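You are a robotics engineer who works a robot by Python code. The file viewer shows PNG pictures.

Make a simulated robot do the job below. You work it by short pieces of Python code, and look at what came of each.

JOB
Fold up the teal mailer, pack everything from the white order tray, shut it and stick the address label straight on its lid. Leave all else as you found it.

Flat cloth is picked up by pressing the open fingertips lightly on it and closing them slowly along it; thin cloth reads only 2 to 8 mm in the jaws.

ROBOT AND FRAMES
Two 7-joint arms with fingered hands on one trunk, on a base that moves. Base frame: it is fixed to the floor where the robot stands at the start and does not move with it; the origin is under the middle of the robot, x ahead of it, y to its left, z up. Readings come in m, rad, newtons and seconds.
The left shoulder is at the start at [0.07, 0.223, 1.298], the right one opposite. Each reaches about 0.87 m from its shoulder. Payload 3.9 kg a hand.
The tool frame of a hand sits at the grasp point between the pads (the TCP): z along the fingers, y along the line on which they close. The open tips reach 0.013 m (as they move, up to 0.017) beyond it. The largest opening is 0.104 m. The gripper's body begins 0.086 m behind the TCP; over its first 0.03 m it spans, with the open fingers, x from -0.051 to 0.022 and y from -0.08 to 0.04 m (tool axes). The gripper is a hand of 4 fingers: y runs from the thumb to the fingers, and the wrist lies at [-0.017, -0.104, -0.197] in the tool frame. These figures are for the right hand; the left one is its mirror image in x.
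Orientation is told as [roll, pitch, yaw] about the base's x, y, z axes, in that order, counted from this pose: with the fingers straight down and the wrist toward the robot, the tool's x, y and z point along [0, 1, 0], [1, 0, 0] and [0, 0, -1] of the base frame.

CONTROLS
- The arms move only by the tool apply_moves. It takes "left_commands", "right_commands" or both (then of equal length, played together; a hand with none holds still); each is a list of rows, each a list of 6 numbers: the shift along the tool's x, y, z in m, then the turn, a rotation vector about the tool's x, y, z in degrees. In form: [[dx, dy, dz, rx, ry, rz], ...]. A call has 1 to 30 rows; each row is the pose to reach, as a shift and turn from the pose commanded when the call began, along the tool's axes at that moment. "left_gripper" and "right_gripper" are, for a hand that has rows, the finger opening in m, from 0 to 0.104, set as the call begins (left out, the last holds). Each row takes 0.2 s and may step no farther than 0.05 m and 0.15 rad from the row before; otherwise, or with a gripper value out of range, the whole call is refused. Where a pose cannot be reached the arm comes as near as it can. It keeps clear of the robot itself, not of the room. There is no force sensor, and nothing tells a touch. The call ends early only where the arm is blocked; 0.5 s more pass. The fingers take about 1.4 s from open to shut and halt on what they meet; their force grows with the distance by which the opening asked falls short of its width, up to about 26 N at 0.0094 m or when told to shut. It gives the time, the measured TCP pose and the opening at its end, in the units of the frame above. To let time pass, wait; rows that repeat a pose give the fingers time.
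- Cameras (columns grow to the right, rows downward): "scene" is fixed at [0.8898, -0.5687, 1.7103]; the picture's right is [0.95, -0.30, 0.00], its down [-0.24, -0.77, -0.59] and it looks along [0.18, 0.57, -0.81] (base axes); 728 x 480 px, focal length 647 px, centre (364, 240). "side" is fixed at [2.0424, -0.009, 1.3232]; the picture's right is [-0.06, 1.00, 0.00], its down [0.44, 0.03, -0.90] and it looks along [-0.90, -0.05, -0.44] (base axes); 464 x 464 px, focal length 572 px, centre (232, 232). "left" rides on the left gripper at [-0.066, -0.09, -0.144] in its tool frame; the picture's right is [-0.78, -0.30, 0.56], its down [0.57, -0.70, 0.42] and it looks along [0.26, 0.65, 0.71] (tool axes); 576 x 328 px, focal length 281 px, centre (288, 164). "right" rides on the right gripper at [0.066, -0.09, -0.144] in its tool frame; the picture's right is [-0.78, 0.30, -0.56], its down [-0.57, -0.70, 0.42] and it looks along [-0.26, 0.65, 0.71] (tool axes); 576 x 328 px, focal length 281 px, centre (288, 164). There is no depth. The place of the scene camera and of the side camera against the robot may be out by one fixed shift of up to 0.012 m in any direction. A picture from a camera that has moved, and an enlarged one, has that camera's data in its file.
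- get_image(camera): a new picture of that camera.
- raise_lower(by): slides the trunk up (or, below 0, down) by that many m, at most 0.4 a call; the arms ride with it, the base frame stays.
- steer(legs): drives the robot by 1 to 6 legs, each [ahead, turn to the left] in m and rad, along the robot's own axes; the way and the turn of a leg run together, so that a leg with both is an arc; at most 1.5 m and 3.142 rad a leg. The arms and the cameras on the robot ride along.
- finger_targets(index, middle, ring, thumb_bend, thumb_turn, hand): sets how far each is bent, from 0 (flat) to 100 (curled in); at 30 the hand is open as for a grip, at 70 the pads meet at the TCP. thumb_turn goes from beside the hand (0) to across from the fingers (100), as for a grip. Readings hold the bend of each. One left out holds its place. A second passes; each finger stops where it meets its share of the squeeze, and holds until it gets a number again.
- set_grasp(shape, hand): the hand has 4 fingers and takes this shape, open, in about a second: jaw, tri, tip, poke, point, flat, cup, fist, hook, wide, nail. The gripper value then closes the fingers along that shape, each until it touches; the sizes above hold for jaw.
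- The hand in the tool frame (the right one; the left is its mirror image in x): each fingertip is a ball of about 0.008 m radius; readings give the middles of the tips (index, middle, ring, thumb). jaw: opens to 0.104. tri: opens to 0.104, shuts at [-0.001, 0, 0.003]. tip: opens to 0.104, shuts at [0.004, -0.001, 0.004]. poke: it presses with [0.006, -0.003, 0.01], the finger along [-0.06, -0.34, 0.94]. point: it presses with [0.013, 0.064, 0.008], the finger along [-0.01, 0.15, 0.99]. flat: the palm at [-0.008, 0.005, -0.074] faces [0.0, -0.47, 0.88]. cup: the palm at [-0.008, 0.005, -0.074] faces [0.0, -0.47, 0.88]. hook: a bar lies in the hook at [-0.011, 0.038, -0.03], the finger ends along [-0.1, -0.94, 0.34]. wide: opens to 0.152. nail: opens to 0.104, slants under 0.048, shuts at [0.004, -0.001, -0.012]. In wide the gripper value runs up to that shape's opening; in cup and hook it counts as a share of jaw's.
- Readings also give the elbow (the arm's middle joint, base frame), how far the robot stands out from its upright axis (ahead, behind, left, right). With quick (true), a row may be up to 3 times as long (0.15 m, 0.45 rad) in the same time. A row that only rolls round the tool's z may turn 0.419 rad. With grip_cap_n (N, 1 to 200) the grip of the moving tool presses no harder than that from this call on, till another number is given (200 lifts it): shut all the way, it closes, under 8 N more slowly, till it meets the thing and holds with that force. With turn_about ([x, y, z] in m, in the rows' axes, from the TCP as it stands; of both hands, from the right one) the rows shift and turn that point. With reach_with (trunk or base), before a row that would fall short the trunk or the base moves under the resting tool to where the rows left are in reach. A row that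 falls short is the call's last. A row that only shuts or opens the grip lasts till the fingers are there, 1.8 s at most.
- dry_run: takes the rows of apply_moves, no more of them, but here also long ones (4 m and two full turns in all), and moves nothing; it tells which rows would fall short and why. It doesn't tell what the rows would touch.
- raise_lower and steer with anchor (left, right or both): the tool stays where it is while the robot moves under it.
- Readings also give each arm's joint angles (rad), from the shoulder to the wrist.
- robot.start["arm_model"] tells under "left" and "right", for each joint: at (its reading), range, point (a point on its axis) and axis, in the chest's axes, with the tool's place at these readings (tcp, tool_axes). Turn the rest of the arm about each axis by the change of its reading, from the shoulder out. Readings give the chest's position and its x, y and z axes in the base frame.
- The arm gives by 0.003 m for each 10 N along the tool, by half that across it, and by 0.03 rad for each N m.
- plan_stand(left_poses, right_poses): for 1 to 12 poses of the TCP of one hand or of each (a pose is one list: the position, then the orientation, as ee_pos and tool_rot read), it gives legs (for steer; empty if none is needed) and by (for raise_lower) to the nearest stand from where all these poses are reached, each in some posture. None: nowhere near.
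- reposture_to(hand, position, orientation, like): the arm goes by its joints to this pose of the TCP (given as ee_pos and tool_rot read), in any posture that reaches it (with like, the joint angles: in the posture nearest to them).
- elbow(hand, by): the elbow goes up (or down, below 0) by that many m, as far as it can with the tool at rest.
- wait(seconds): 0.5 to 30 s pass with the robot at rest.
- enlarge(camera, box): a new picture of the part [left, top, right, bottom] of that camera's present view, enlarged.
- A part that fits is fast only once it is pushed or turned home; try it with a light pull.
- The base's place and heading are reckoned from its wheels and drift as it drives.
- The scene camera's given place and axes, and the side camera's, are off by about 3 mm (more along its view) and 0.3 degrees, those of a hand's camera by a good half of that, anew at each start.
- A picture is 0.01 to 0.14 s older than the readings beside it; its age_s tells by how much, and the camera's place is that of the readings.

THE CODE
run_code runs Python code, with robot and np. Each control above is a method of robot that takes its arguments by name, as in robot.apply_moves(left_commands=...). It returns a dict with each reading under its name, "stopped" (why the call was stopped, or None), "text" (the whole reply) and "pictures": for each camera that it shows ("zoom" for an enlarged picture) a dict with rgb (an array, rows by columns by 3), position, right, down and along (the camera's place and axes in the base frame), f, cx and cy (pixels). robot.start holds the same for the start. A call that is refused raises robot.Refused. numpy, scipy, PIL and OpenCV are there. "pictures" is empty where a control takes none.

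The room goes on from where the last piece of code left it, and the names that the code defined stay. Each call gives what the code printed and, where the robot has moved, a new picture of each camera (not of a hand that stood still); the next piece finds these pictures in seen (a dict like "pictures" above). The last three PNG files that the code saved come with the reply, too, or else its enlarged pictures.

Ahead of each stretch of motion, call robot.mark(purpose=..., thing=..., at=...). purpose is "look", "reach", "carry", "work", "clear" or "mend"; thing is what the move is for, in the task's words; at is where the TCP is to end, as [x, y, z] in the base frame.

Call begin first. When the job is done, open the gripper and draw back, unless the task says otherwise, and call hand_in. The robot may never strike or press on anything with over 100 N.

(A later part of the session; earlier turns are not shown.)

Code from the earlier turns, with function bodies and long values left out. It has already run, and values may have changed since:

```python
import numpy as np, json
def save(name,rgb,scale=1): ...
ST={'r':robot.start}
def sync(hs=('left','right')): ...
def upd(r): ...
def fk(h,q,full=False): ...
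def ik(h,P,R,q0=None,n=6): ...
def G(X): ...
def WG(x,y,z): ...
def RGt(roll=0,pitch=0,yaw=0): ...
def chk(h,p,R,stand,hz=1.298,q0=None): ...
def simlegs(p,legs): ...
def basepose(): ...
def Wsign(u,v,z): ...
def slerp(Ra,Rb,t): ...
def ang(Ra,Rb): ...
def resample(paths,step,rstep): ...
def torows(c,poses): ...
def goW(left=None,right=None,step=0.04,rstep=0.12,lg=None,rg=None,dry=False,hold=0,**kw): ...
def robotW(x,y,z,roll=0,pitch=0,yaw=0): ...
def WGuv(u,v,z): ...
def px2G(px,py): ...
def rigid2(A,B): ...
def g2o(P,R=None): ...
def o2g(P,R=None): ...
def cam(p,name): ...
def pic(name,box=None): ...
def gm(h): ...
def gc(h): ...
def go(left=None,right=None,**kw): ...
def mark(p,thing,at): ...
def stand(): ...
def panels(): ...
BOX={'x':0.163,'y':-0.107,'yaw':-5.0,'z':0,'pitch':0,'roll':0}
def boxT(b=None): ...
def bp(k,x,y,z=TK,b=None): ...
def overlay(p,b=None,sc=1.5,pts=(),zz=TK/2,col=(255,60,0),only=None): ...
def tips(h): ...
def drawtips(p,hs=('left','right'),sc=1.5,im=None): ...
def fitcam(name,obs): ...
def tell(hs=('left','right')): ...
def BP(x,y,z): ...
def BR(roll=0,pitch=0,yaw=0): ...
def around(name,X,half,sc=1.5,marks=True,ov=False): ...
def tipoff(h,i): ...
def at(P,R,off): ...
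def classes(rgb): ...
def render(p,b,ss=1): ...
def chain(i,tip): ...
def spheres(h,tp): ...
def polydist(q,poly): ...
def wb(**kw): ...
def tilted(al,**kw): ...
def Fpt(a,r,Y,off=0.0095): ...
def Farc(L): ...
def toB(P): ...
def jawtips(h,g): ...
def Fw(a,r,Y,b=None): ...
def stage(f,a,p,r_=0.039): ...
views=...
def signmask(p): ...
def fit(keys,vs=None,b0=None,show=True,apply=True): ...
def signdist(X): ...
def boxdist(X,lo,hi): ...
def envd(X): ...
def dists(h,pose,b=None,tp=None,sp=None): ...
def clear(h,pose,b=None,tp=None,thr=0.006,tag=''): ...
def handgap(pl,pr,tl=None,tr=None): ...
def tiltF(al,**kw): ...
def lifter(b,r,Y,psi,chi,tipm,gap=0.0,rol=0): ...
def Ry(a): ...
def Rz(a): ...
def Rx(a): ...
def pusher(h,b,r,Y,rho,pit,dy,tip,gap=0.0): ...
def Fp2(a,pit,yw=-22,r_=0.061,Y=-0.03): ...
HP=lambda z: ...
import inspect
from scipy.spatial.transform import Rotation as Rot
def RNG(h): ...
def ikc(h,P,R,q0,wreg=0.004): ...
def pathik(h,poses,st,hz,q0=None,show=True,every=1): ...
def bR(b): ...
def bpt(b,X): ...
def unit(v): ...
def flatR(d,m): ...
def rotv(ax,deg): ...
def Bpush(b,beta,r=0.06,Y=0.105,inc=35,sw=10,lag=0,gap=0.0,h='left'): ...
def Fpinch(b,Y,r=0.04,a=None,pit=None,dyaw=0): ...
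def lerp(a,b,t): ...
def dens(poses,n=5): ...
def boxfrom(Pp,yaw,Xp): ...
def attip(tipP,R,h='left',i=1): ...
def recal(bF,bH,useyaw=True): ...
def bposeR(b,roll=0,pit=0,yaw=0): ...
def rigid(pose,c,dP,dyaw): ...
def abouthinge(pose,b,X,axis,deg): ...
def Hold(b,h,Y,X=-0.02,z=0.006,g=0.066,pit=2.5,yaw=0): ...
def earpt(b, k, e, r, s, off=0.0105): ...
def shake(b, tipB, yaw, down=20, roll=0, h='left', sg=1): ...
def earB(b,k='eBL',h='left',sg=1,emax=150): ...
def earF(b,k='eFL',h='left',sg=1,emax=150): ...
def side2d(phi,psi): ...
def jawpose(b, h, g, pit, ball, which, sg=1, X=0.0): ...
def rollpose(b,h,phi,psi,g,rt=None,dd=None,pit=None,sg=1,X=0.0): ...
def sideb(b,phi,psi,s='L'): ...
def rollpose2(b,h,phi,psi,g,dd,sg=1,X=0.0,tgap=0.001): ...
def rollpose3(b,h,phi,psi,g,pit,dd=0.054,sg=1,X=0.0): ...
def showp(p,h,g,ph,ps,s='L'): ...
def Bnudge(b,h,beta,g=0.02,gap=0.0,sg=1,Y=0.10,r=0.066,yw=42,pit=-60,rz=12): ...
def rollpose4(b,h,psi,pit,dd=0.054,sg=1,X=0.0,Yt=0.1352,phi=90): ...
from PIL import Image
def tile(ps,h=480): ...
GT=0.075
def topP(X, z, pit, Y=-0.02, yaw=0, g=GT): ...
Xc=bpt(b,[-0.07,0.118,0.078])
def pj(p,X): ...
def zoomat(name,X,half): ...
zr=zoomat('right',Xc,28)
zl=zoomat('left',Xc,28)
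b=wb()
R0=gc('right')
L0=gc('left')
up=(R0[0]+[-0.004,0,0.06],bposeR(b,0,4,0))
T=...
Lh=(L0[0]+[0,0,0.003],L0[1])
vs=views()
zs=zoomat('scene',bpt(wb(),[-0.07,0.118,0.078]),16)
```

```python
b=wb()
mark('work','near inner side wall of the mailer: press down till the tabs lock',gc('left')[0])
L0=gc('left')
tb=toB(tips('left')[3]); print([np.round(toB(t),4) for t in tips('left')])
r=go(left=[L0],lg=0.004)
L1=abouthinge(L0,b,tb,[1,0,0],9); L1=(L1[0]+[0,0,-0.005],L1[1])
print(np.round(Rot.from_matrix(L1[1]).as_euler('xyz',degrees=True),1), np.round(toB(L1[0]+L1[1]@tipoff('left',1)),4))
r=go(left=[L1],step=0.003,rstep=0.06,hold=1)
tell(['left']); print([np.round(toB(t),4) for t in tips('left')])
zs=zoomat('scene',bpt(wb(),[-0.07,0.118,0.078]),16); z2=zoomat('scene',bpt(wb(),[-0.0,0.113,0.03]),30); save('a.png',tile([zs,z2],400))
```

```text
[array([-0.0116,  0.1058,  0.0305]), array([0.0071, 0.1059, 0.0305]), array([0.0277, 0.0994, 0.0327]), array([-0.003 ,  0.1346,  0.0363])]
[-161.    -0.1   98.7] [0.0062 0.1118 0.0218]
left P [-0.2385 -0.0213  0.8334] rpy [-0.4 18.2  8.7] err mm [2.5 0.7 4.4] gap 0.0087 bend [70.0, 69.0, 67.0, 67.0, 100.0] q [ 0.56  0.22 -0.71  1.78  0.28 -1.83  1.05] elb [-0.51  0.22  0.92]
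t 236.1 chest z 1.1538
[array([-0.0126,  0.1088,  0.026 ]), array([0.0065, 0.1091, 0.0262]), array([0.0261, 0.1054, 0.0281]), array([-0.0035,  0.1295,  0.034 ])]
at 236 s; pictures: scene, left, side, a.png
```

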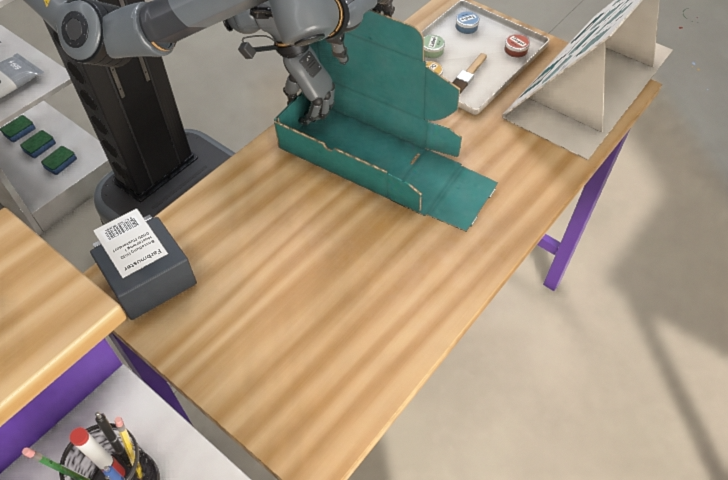

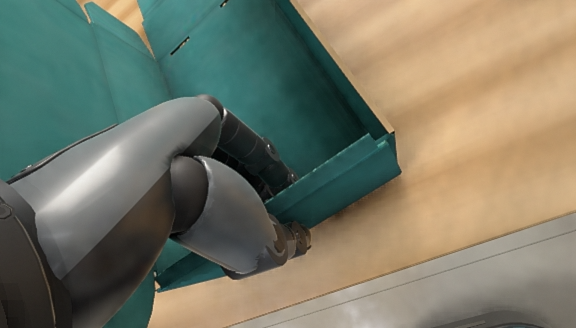

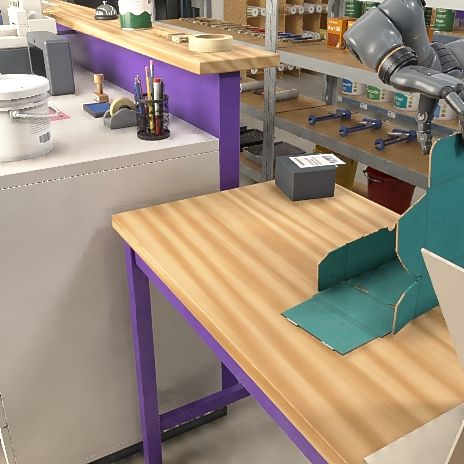

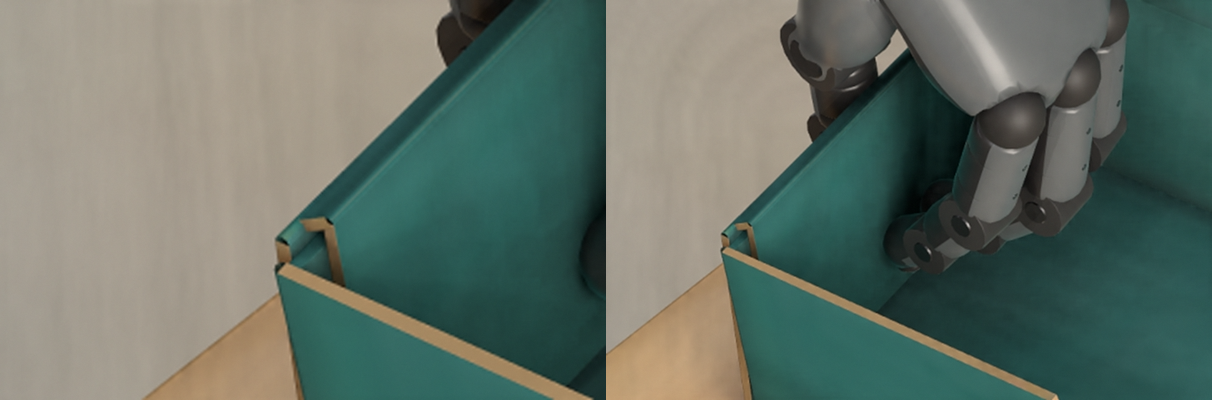

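```python
fit(['x','y','yaw','F','B','lid'],views()[:2],show=False)
b=wb()
L0=gc('left')
T=[topP(0.095,0.272,-22,Y=-0.01),topP(0.10,0.305,-22,Y=-0.01),topP(0.05,0.30,-18,Y=-0.015)]
YF=-0.028
PFa=Fpinch(b,YF,r=0.04,a=86,pit=10); PF=Fpinch(b,YF,r=0.04,a=92,pit=20)
above=(PFa[0]+[0,0,0.075],bposeR(b,0,3,0)); mid=(bpt(b,[-0.035,-0.025,0.21]),bposeR(b,0,-8,0))
o=pathik('right',[gc('right'),mid,above,PFa,PF],stand(),1.153,every=1)
print(handgap(gm('left'),PF,None,jawtips('right',0.01)))
mark('mend','front wall of the mailer: set it upright',PF[0])
r=go(left=[L0]*3,right=T,lg=0.0,step=[0.012,0.025,0.04],rstep=0.12)
r=go(right=[mid,above,PFa],rg=0.04,step=[0.045,0.04,0.025],rstep=0.14)
r=go(right=[PF],rg=0.0,step=0.003,rstep=0.06,hold=1)
tell()
fit(['x','y','yaw','F','B','lid'],views()[:2],show=False)
zs=zoomat('scene',bpt(wb(),[-0.07,0.118,0.078]),16); z2=pic('right',[0,0,300,200]); save('a.png',tile([zs,z2],420))
```

```text
fit {'x': -0.1186, 'y': -0.0041, 'yaw': 96.9938, 'F': 88.4419, 'B': 90.8045, 'lid': 5.8007} cost 3514 -> 1383
r 0 [-0.12   0.011  1.056] e 0.0000 q [ 1.22  0.39 -0.43  1.09  1.75 -1.49 -0.93] mg 0.52(6) elb [-0.39 -0.29  1.1 ] wr [-0.08 -0.16  1.2 ]
r 1 [-0.09  -0.036  1.011] e 0.0000 q [ 1.32  0.39 -0.56  0.89  1.65 -1.55 -1.03] mg 0.46(6) elb [-0.38 -0.28  1.13] wr [-0.06 -0.16  1.19]
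r 2 [-0.082 -0.075  0.917] e 0.0000 q [ 1.26  0.37 -0.71  0.83  1.55 -1.5  -1.13] mg 0.51(6) elb [-0.39 -0.28  1.1 ] wr [-0.05 -0.17  1.12]
r 3 [-0.082 -0.075  0.842] e 0.0000 q [ 1.25  0.27 -0.82  0.68  1.47 -1.4  -1.19] mg 0.60(6) elb [-0.39 -0.25  1.09] wr [-0.06 -0.14  1.05]
r 4 [-0.082 -0.071  0.842] e 0.0000 q [ 1.31  0.2  -0.93  0.63  1.39 -1.41 -1.12] mg 0.59(6) elb [-0.39 -0.22  1.1 ] wr [-0.06 -0.1   1.06]
(0.062, 'palm', 'palm')
left P [-0.2385 -0.0213  0.833 ] rpy [-0.3 17.9  8.6] err mm [2.5 0.7 4. ] gap 0.0087 bend [70.0, 69.0, 69.0, 66.0, 100.0] q [ 0.55  0.23 -0.71  1.78  0.28 -1.82  1.05] elb [-0.51  0.22  0.92]
right P [-0.0797 -0.0699  0.8419] rpy [ 0.3 20.4 97.1] err mm [ 2.4  1.1 -0.6] gap 0.0138 bend [70.0, 65.0, 68.0, 62.0, 100.0] q [ 1.34  0.14 -0.86  0.51  1.32 -1.43 -1.16] elb [-0.39 -0.2   1.1 ]
t 241.9 chest z 1.1536
fit {'x': -0.119, 'y': -0.0039, 'yaw': 96.4431, 'F': 89.2119, 'B': 88.9619, 'lid': 3.9861} cost 3032 -> 2241
at 242 s; pictures: scene, right, side, a.png
```

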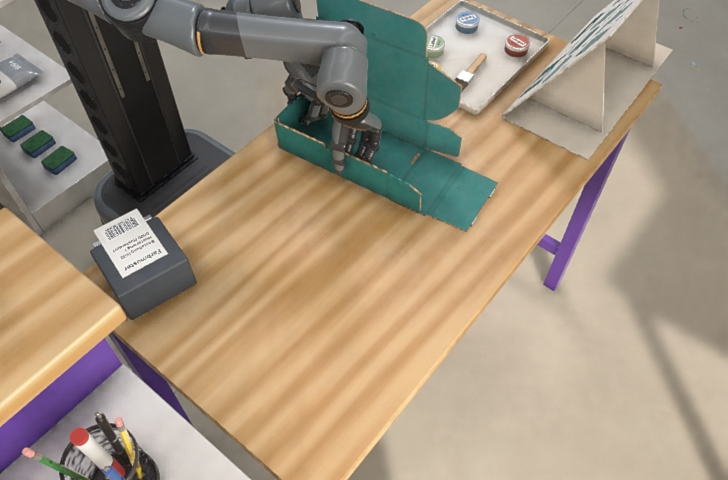

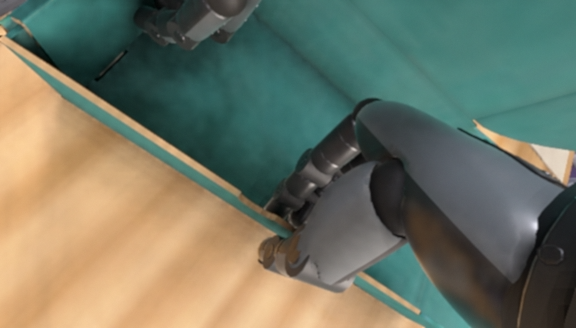

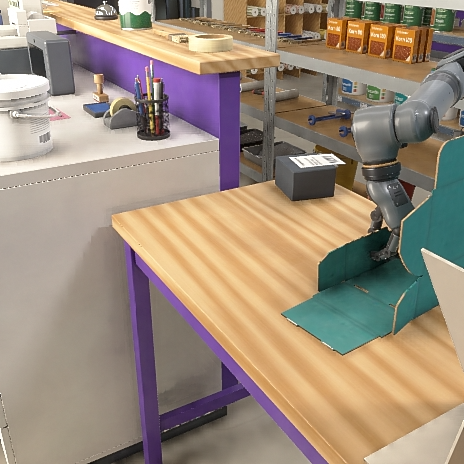

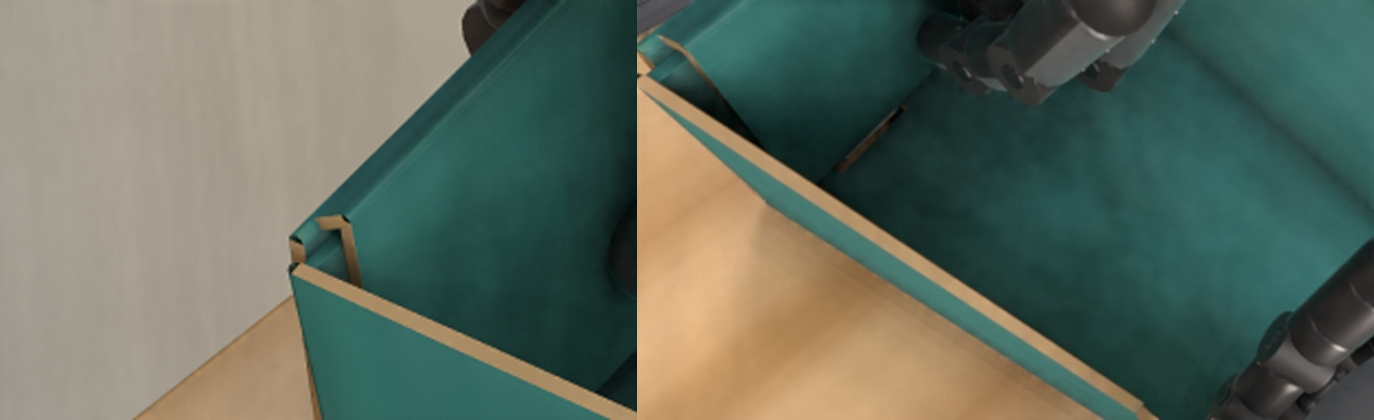

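```python
z3=pic('right',[75,35,150,92])
save('a.png',z3['rgb'],1.8)
```

```text
at 242 s; pictures: a.png
```

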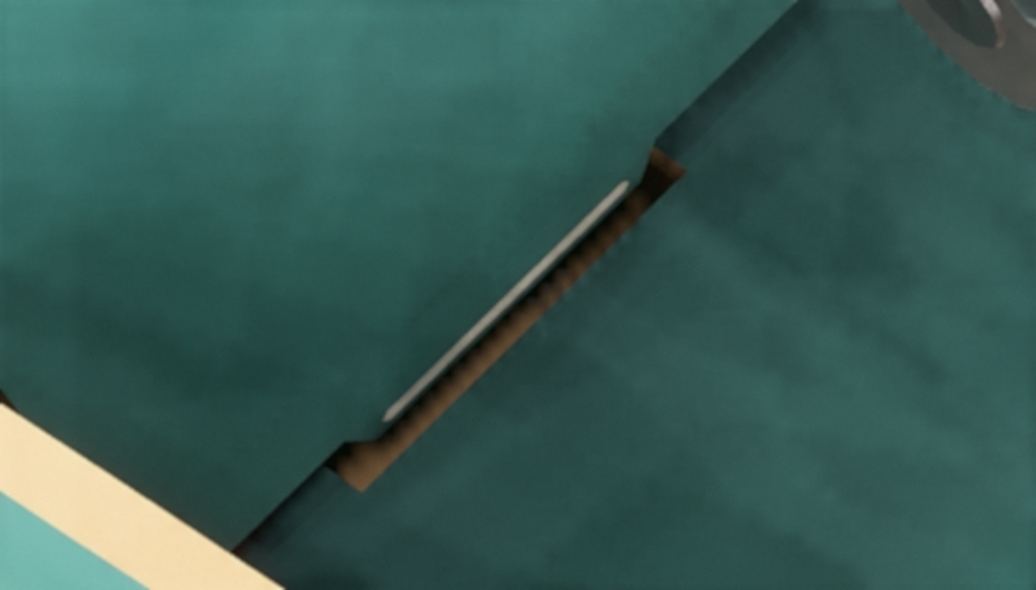

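```python
L0=gc('left')
L1=(L0[0]+[0,0,-0.004],L0[1])
r=go(left=[L1],lg=0.007,step=0.0012,hold=1)
tell(['left']); print([np.round(toB(t),4) for t in tips('left')])
z3=pic('right',[75,35,150,92]); zs=zoomat('scene',bpt(wb(),[-0.07,0.118,0.078]),16)
save('a.png',tile([z3,zs],440))
```

```text
left P [-0.2379 -0.0211  0.8315] rpy [ 0.2 18.3  8.6] err mm [3.1 0.9 6.5] gap 0.0111 bend [70.0, 70.0, 68.0, 66.0, 100.0] q [ 0.56  0.23 -0.72  1.77  0.28 -1.82  1.05] elb [-0.51  0.21  0.92]
t 243.5 chest z 1.1536
[array([-0.012 ,  0.1122,  0.0247]), array([0.0079, 0.1112, 0.0256]), array([0.027 , 0.1101, 0.0283]), array([-0.0041,  0.133 ,  0.0326])]
at 244 s; pictures: scene, right, left, side, a.png
```

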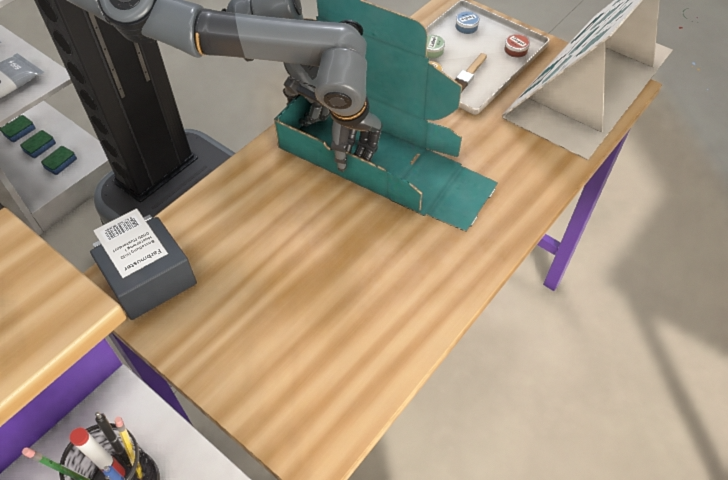

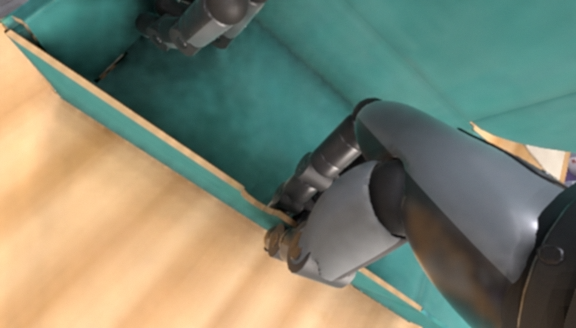

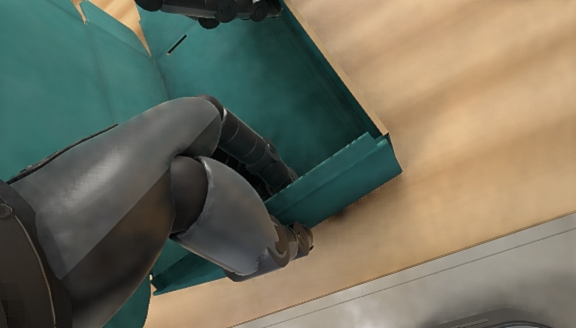

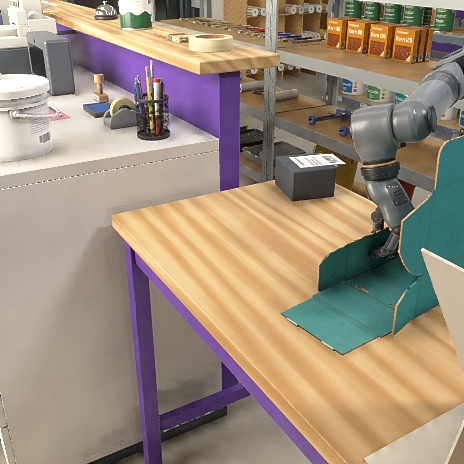

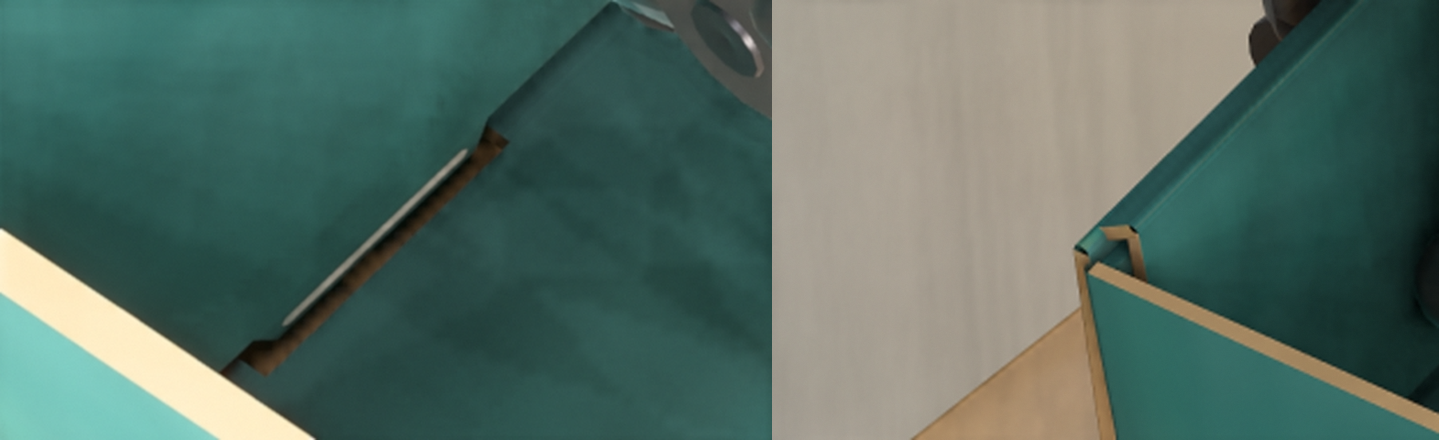

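```python
fit(['x','y','yaw','F','B','lid'],views()[:2],show=False)
BOX.update(sL=72,iL=108)
b=wb()
PT={'right':np.array([[0.013,0.064,0.001],[-0.011,-0.005,-0.03],[-0.028,-0.005,-0.032],[0.0,-0.025,-0.015]])}
def pressP(X,z,Y=0.1165,roll=22,pit=-14,yaw=0,tp=PT['right'][0]):
    R=bR(b)@rotv([1,0,0],roll)@RGt(0,pit,yaw); return (bpt(b,[X,Y,z])-R@tp,R)
for roll,pit in [(22,-14),(30,-20),(15,-25)]:
    p=pressP(-0.05,0.092,roll=roll,pit=pit)
    print(roll,pit,np.round(toB(p[0]),3),handgap(gm('left'),p,None,PT['right']),end=' '); clear('right',p,b,tp=PT['right'],thr=0.012)
    o=pathik('right',[gc('right'),p],stand(),1.153,show=False); print(np.round(o[-1][0],2),o[-1][1])
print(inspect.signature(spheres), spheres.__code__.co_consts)
```

```text
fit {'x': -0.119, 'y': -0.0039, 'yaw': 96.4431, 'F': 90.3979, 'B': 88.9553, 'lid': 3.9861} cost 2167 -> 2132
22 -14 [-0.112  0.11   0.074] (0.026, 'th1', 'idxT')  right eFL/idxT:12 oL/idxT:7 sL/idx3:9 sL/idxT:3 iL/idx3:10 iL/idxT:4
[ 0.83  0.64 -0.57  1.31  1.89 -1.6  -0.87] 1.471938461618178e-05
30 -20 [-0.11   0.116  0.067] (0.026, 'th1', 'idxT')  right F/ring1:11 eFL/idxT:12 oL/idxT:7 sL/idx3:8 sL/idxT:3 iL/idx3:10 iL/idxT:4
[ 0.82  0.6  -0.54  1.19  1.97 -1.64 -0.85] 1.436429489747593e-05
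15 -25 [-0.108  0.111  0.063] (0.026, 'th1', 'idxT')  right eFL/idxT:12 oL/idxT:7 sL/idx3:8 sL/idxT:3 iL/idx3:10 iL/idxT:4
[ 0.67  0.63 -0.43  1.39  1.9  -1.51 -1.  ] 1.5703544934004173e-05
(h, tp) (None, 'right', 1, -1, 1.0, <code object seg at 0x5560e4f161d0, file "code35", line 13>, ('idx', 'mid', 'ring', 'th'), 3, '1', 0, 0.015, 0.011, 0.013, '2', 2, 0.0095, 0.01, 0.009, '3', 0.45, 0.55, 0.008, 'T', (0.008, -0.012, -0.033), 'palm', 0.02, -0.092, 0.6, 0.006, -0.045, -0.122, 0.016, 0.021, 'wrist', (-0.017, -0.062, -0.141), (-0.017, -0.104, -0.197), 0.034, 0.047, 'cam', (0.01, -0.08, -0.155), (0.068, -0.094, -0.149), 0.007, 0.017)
at 244 s; pictures: 494_zoom.png, 495_zoom.png
```

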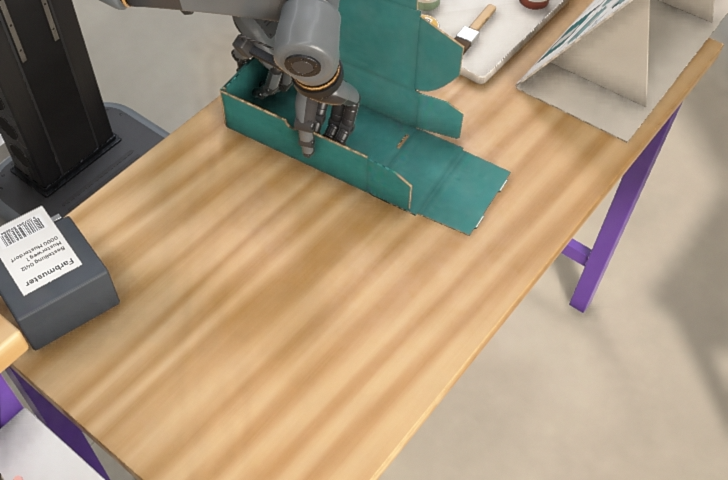

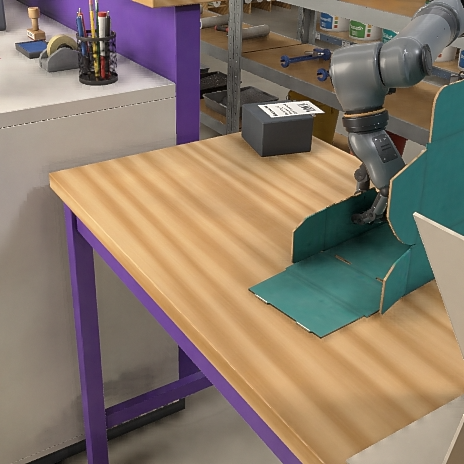

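```python
R0=gc('right')
mark('reach','top of the near side wall',pressP(-0.05,0.10,roll=22,pit=0)[0])
r=go(right=[(R0[0]+[-0.003,0,0.02],R0[1]),(bpt(b,[-0.095,0.02,0.115]),bR(b)@rotv([1,0,0],12)@RGt(0,4,0))],rg=0.04,step=[0.008,0.035],rstep=0.12)
r=upd(robot.set_grasp(shape='point',hand='right'))
print(ST['r']['right_fingertips'],ST['r']['right_bend'])
p=pressP(-0.05,0.108,roll=22,pit=0)
for q in dens([gc('right'),p],3): print(handgap(gm('left'),q,None,None),end=' '); clear('right',q,b,thr=0.012)
```

```text
[[0.0133, 0.0656, -0.0027], [-0.011, -0.0077, -0.0502], [-0.0301, -0.0105, -0.0589], [0.0209, 0.0322, -0.0263]] [27.0, 96.0, 98.0, 93.0, 83.0]
(0.021, 'palm', 'idxT')  right 
(0.005, 'palm', 'idxT')  right 
(0.008, 'palm', 'idx2')  right 
(0.016, 'palm', 'idx2')  right
at 247 s; pictures: scene, right, side
```

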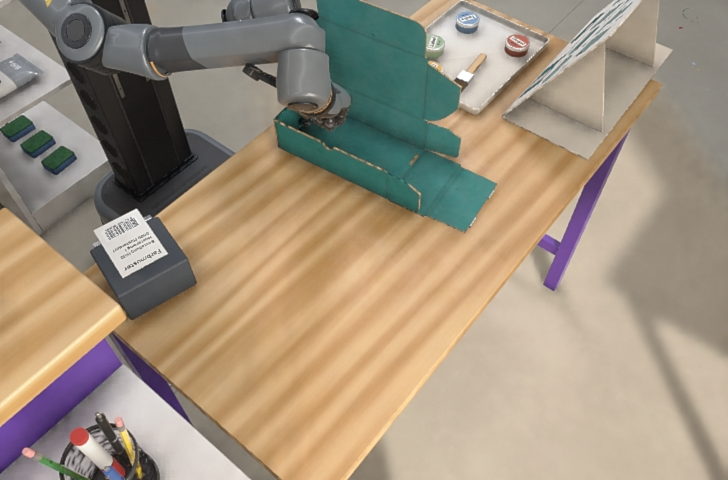

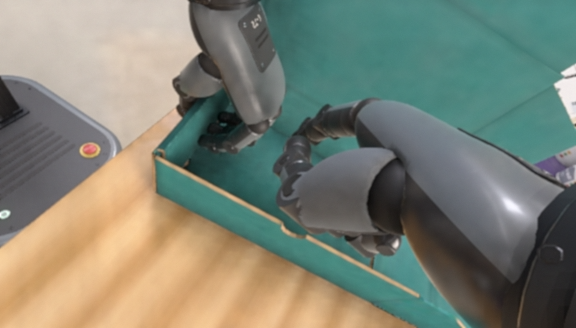

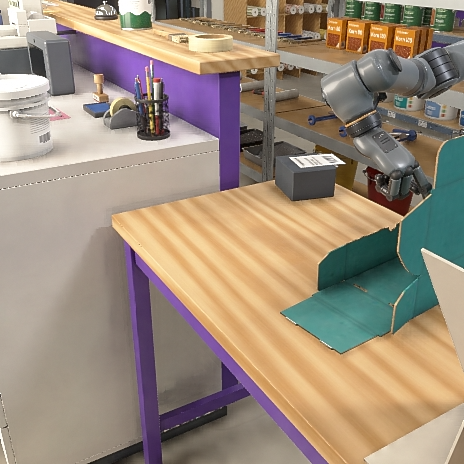

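```python
ti=tipoff('right',0)
p0=pressP(-0.066,0.115,Y=0.075,roll=20,pit=2,tp=ti); p1=pressP(-0.053,0.10,Y=0.116,roll=22,pit=2,tp=ti); p2=pressP(-0.053,0.0825,Y=0.116,roll=22,pit=2,tp=ti)
for q in dens([gc('right'),p0,p1,p2],2): print(handgap(gm('left'),q,None,None),end=' '); clear('right',q,b,thr=0.006)
mark('work','top of the near side wall: press the tabs home',p2[0])
r=go(right=[p0,p1],step=[0.03,0.015],rstep=0.1)
print(np.round(toB(tips('right')[0]),4))
r=go(right=[p2],step=0.005,hold=1)
tell(); print([np.round(toB(t),4) for t in tips('right')],[np.round(toB(t),4) for t in tips('left')])
z1=zoomat('left',bpt(b,[-0.06,0.118,0.078]),50); z2=zoomat('right',bpt(b,[-0.06,0.118,0.06]),70)
save('a.png',tile([z1,z2],440))
```

```text
(0.021, 'palm', 'idxT')  right 
(0.019, 'palm', 'idxT')  right 
(0.032, 'palm', 'idxT')  right 
(0.024, 'palm', 'idx2')  right 
(0.022, 'palm', 'idx2')  right 
(0.022, 'palm', 'idx1')  right sL/idxT:2 iL/idxT:3
(0.023, 'palm', 'idx1')  right eFL/idxT:3 oL/idxT:-1 sL/idx3:-0 sL/idxT:-7 iL/idx3:1 iL/idxT:-5
[-0.0551  0.1181  0.0987]
left P [-0.2391 -0.0207  0.8286] rpy [ 0.2 18.6  8.7] err mm [1.8 1.3 3.6] gap 0.0102 bend [70.0, 69.0, 68.0, 66.0, 100.0] q [ 0.56  0.23 -0.72  1.77  0.28 -1.82  1.05] elb [-0.51  0.21  0.92]
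right P [-0.2074 -0.1331  0.8818] rpy [22.2  1.4 97.2] err mm [1.4 0.4 3.7] gap 0.0956 bend [29.0, 100.0, 100.0, 100.0, 87.0] q [ 0.93  0.54 -0.57  1.26  1.65 -1.77 -0.81] elb [-0.43 -0.35  1.03]
t 249.4 chest z 1.1551
[array([-0.0549,  0.1151,  0.0849]), array([-0.1231,  0.0713,  0.128 ]), array([-0.1272,  0.0511,  0.126 ]), array([-0.0882,  0.1108,  0.1112])] [array([-0.0113,  0.1121,  0.0211]), array([0.0077, 0.1128, 0.0215]), array([0.0276, 0.1113, 0.0253]), array([-0.0026,  0.1336,  0.03  ])]
at 249 s; pictures: scene, right, side, a.png
```

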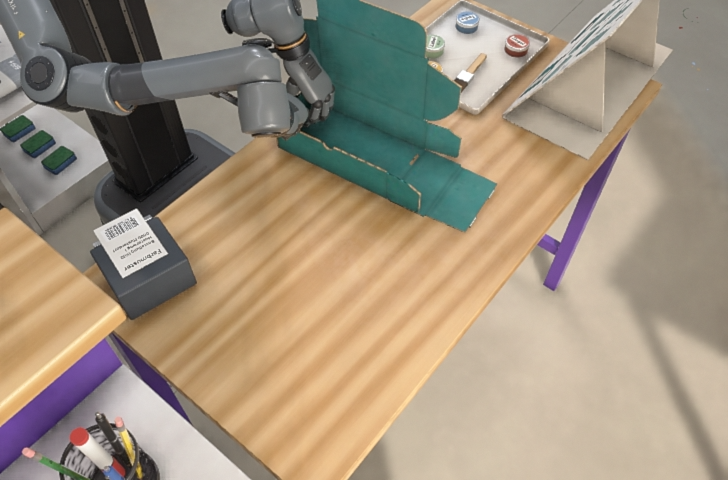

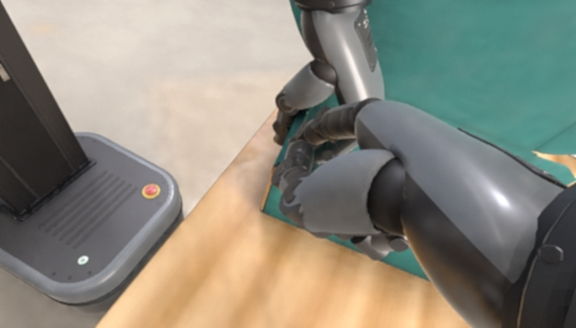

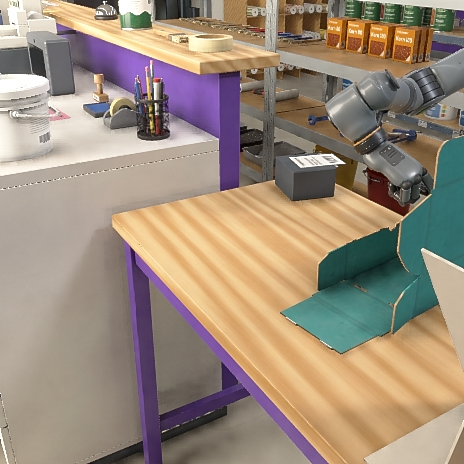

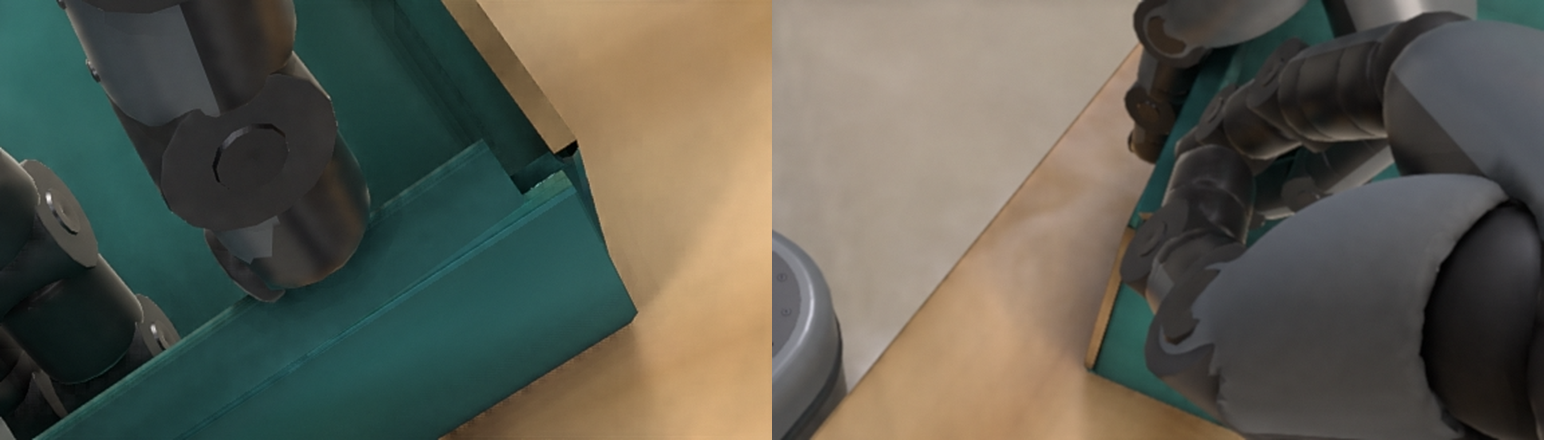

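```python
p3=pressP(-0.053,0.0785,Y=0.116,roll=22,pit=2,tp=ti)
r=go(right=[p3],step=0.004,hold=1)
print(np.round(toB(tips('right')[0]),4), np.round(gm('right')[0]-gc('right')[0],4), np.round(gm('left')[0],4))
q1=pressP(-0.056,0.105,Y=0.11,roll=20,pit=2,tp=ti); q2=pressP(-0.06,0.135,Y=0.03,roll=5,pit=2,tp=ti)
mark('clear','top of the near side wall',q2[0])
r=go(right=[q1,q2],step=[0.015,0.035],rstep=0.12)
z1=zoomat('right',bpt(b,[-0.04,0.113,0.003]),28); zs=zoomat('scene',bpt(b,[-0.07,0.118,0.078]),16); z2=zoomat('right',bpt(b,[-0.05,0.113,0.05]),60)
save('a.png',tile([z1,z2],440)); save('b.png',zs['rgb'])
```

```text
[-0.0539  0.1154  0.084 ] [0.0011 0.0014 0.0059] [-0.2393 -0.0208  0.8285]
at 251 s; pictures: scene, right, side, a.png, b.png
```

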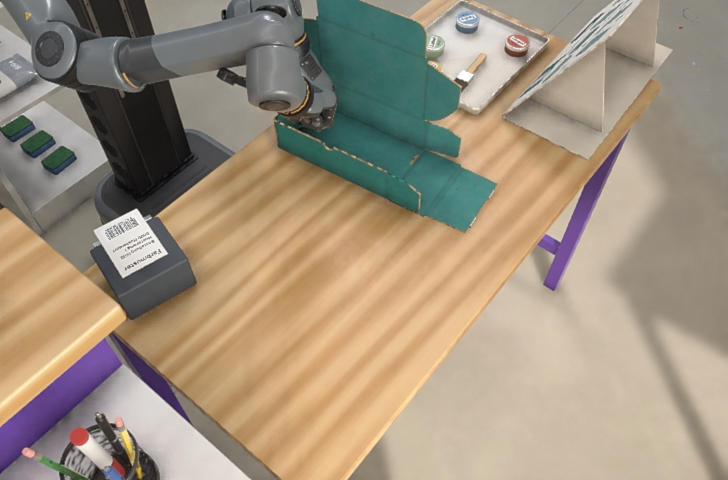

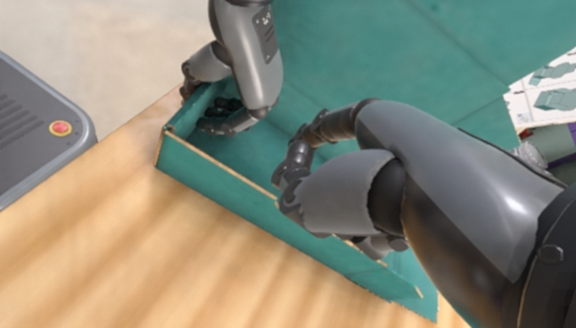

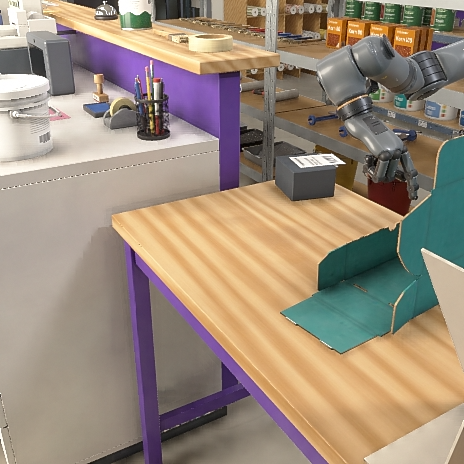

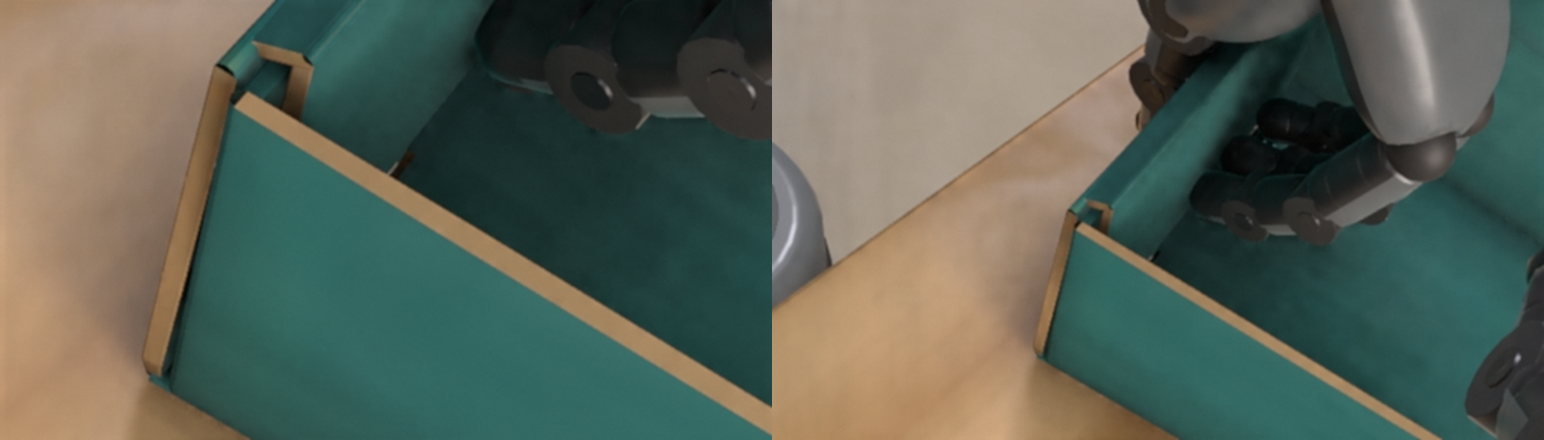

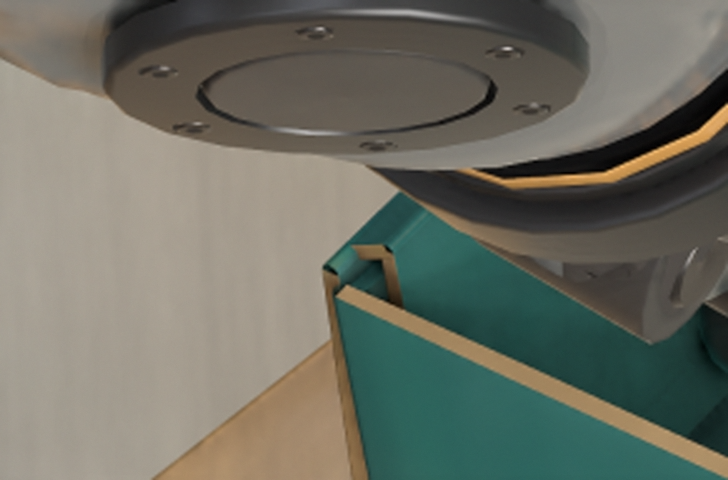

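```python
names=[n for n,v in globals().items() if callable(v) and getattr(v,'__module__',None)=='__main__']
print(names)
print(BOX)
tell()
```

```text
[]
{'x': np.float64(-0.11899319023054818), 'y': np.float64(-0.0039018743464205486), 'yaw': np.float64(96.44314385390227), 'z': 0, 'pitch': 0, 'roll': 0, 'F': np.float64(90.3978560642343), 'B': np.float64(88.95528467766026), 'lid': np.float64(3.9860767968707123), 'tuck': np.float64(-0.2566343826618658), 'eFL': 90, 'eBL': 90, 'oL': 90, 'sL': 72, 'iL': 108, 'dL': np.float64(-4.3142130595906825e-07), 'eFR': 0.0, 'eBR': np.float64(-9.981110377866836), 'oR': 0.0, 'sR': 0.0, 'iR': 0.0, 'dR': 0.0}
left P [-0.2392 -0.0205  0.8282] rpy [ 0.2 18.6  8.7] err mm [1.8 1.5 3.2] gap 0.0101 bend [70.0, 69.0, 68.0, 66.0, 100.0] q [ 0.56  0.22 -0.72  1.77  0.28 -1.82  1.05] elb [-0.51  0.22  0.92]
right P [-0.1215 -0.129   0.9341] rpy [ 5.3  2.5 96.6] err mm [ 0.   1.7 -0.3] gap 0.0001 bend [29.0, 100.0, 100.0, 100.0, 87.0] q [ 1.1   0.5  -0.56  1.11  1.52 -1.67 -0.99] elb [-0.41 -0.33  1.08]
t 251.5 chest z 1.1543
at 251 s; pictures: none, as the robot has not moved
```

```python
pre=[zoomat('scene',bpt(BOX,[0,0.1,0.04]),80),zoomat('side',bpt(BOX,[0,0.1,0.04]),60)]
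save('a.png',tile(pre,700))
save('b.png',tile([pic('left'),pic('right')],500))
save('c.png',tile([pic('scene'),pic('side')],600))
```

```text
at 251 s; pictures: a.png, b.png, c.png
```

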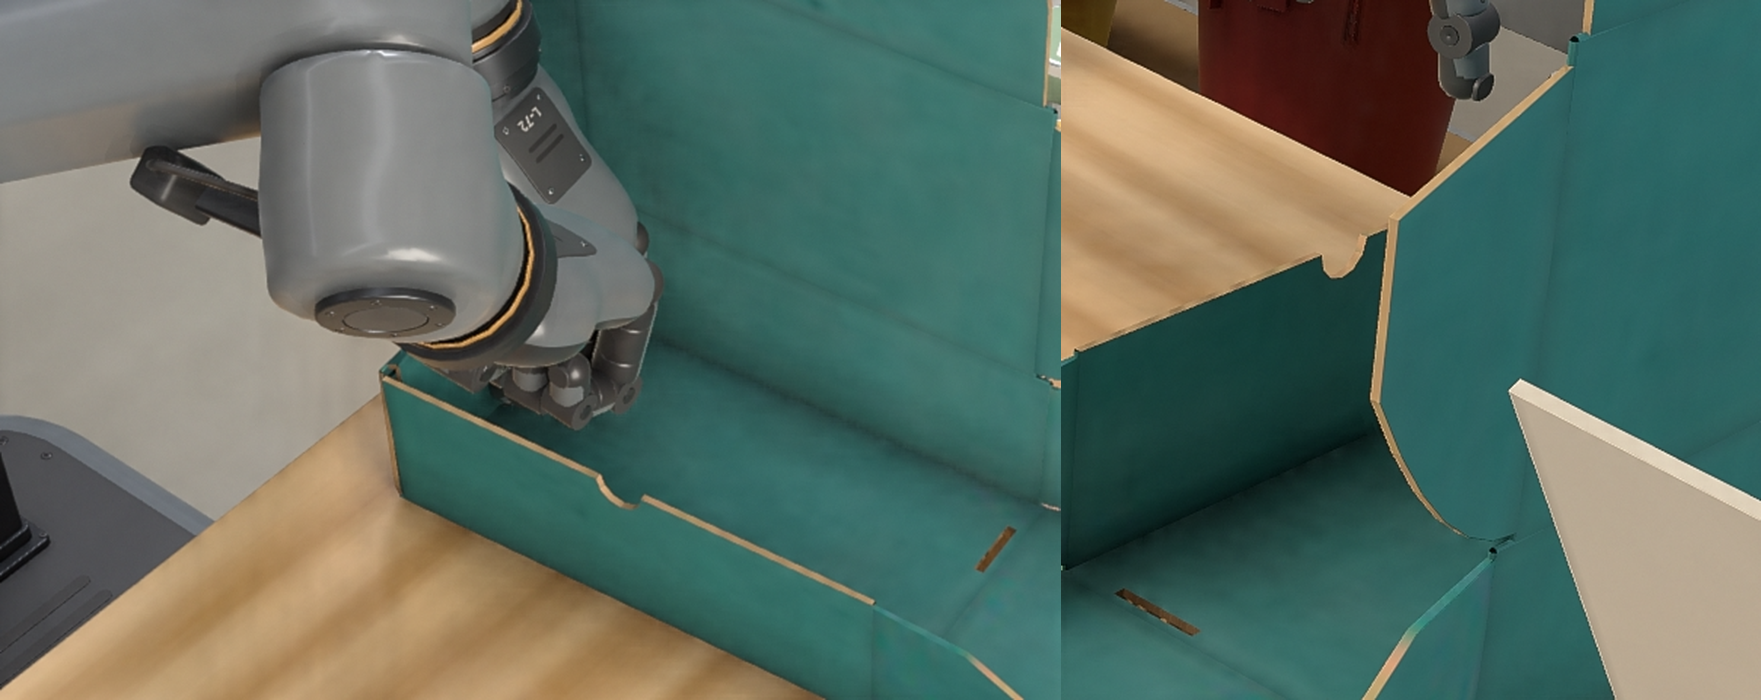

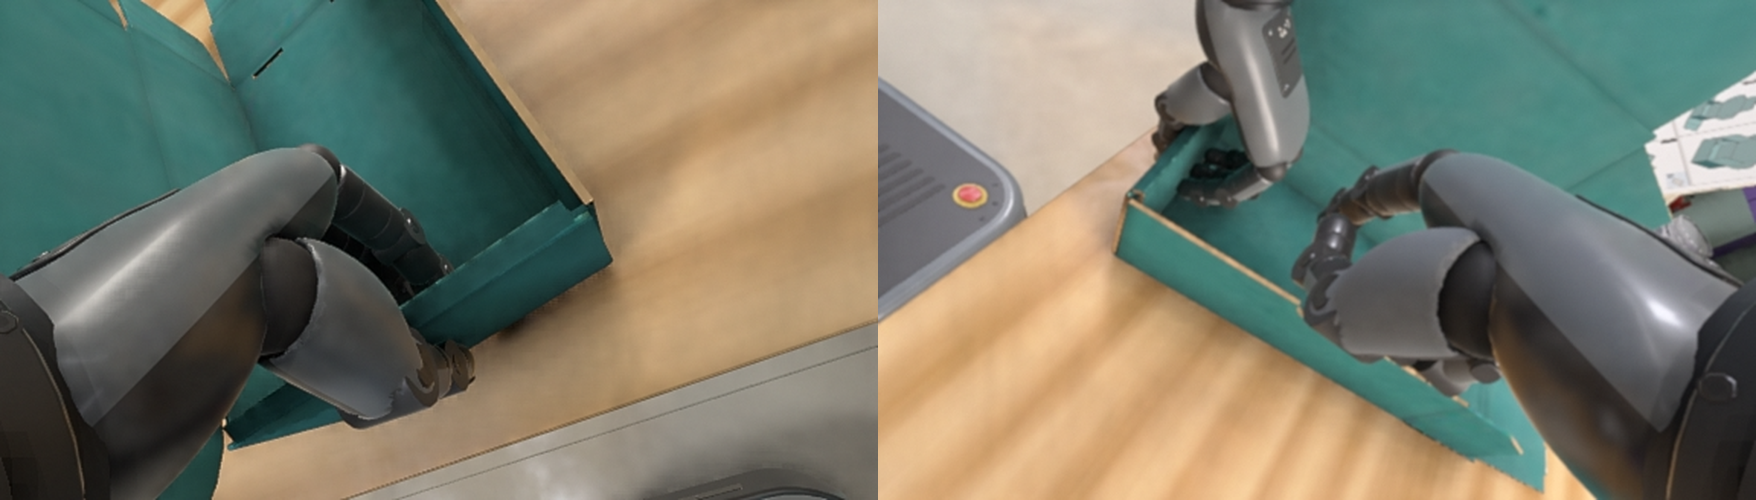

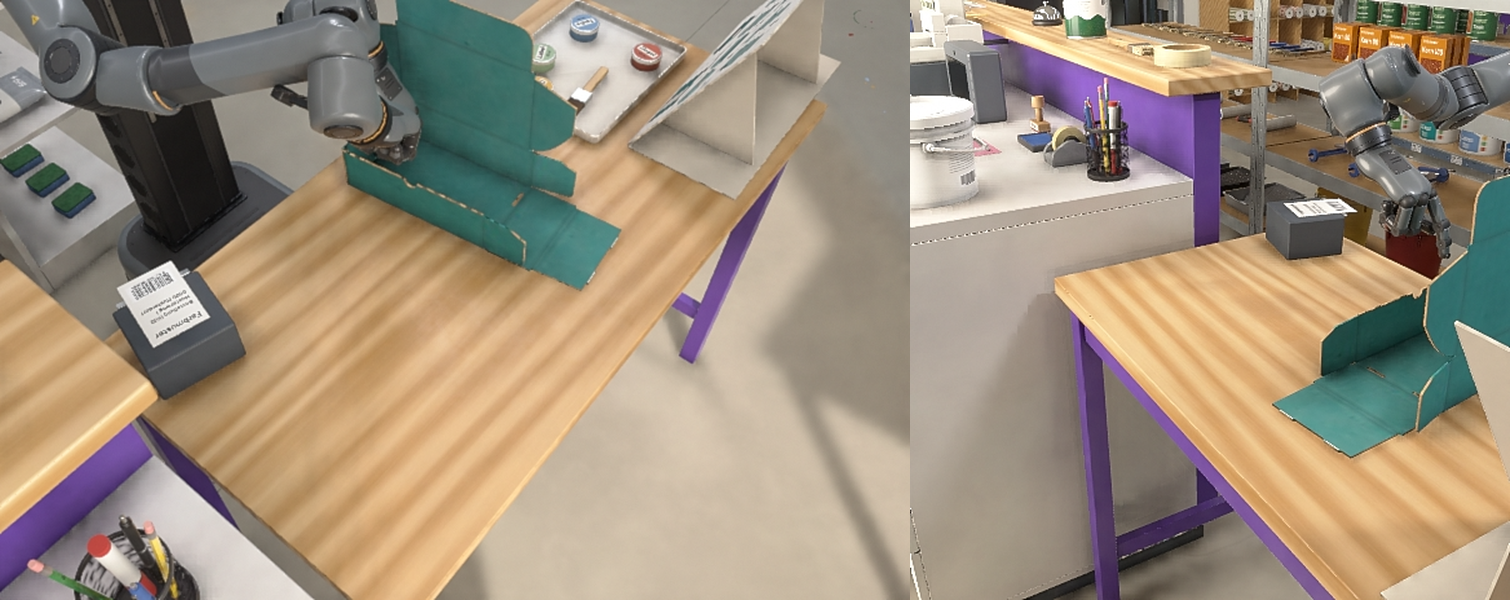

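```python
Pm,Rm_=gm('left'); Pc,Rc=gc('left')
print(Pm,Pc, [np.round(toB(t),4) for t in tips('left')])
mark('clear','left inner wall of the mailer',Pm+[0,0,0.003])
r=go(left=[(Pm+[0,0,0.003],Rc)],lg=0.045,hold=3)
tell(); print([np.round(toB(t),4) for t in tips('left')])
pl=pic('left'); pr=pic('right')
save('a.png',tile([zoomat('left',bpt(BOX,[-0.03,0.11,0.04]),110),zoomat('right',bpt(BOX,[0,0.11,0.03]),70)],800))
```

```text
[-0.2392 -0.0205  0.8282] [-0.241 -0.022  0.825] [array([-0.0112,  0.1121,  0.0207]), array([0.0078, 0.1128, 0.0211]), array([0.0278, 0.1114, 0.0249]), array([-0.0024,  0.1336,  0.0296])]
left P [-0.2383 -0.0183  0.8315] rpy [ 0.2 18.9  8.7] err mm [0.9 2.2 0.3] gap 0.0465 bend [49.0, 51.0, 54.0, 60.0, 100.0] q [ 0.56  0.23 -0.71  1.77  0.29 -1.83  1.04] elb [-0.51  0.21  0.92]
right P [-0.1219 -0.1288  0.9331] rpy [ 5.3  2.6 96.7] err mm [-0.3  1.8 -1.3] gap 0.0001 bend [29.0, 100.0, 100.0, 100.0, 87.0] q [ 1.1   0.51 -0.55  1.12  1.52 -1.67 -0.99] elb [-0.41 -0.33  1.07]
t 252.7 chest z 1.1543
[array([-0.0102,  0.0874,  0.0157]), array([0.0124, 0.0904, 0.017 ]), array([0.0323, 0.0947, 0.0209]), array([-0.0022,  0.1517,  0.039 ])]
at 253 s; pictures: scene, left, side
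```

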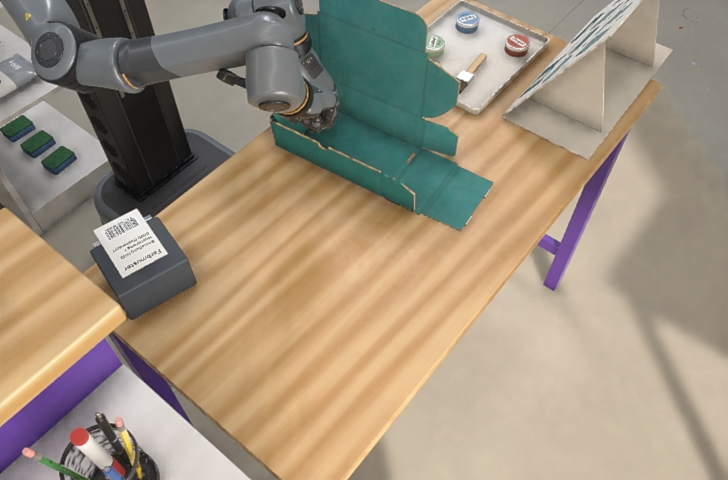

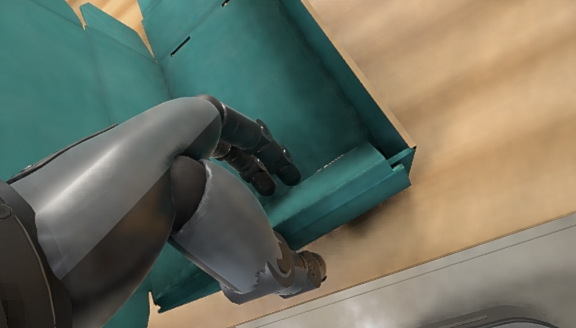

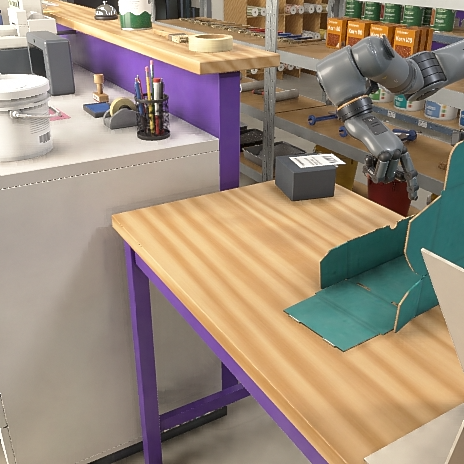

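```python
def savet(name,ps,h=700):
    im=tile(ps,h)
    if im.shape[1]>1900: im=np.array(Image.fromarray(im).resize((1900,int(im.shape[0]*1900/im.shape[1])),Image.LANCZOS))
    save(name,im)
z1=pic('left',[250,100,450,280]); z2=zoomat('right',bpt(BOX,[0,0.11,0.03]),60)
savet('a.png',[z1],900); savet('b.png',[z2],900)
savet('c.png',[zoomat('scene',bpt(BOX,[0,0.1,0.04]),50)],800)
```

```text
at 253 s; pictures: a.png, b.png, c.png
```

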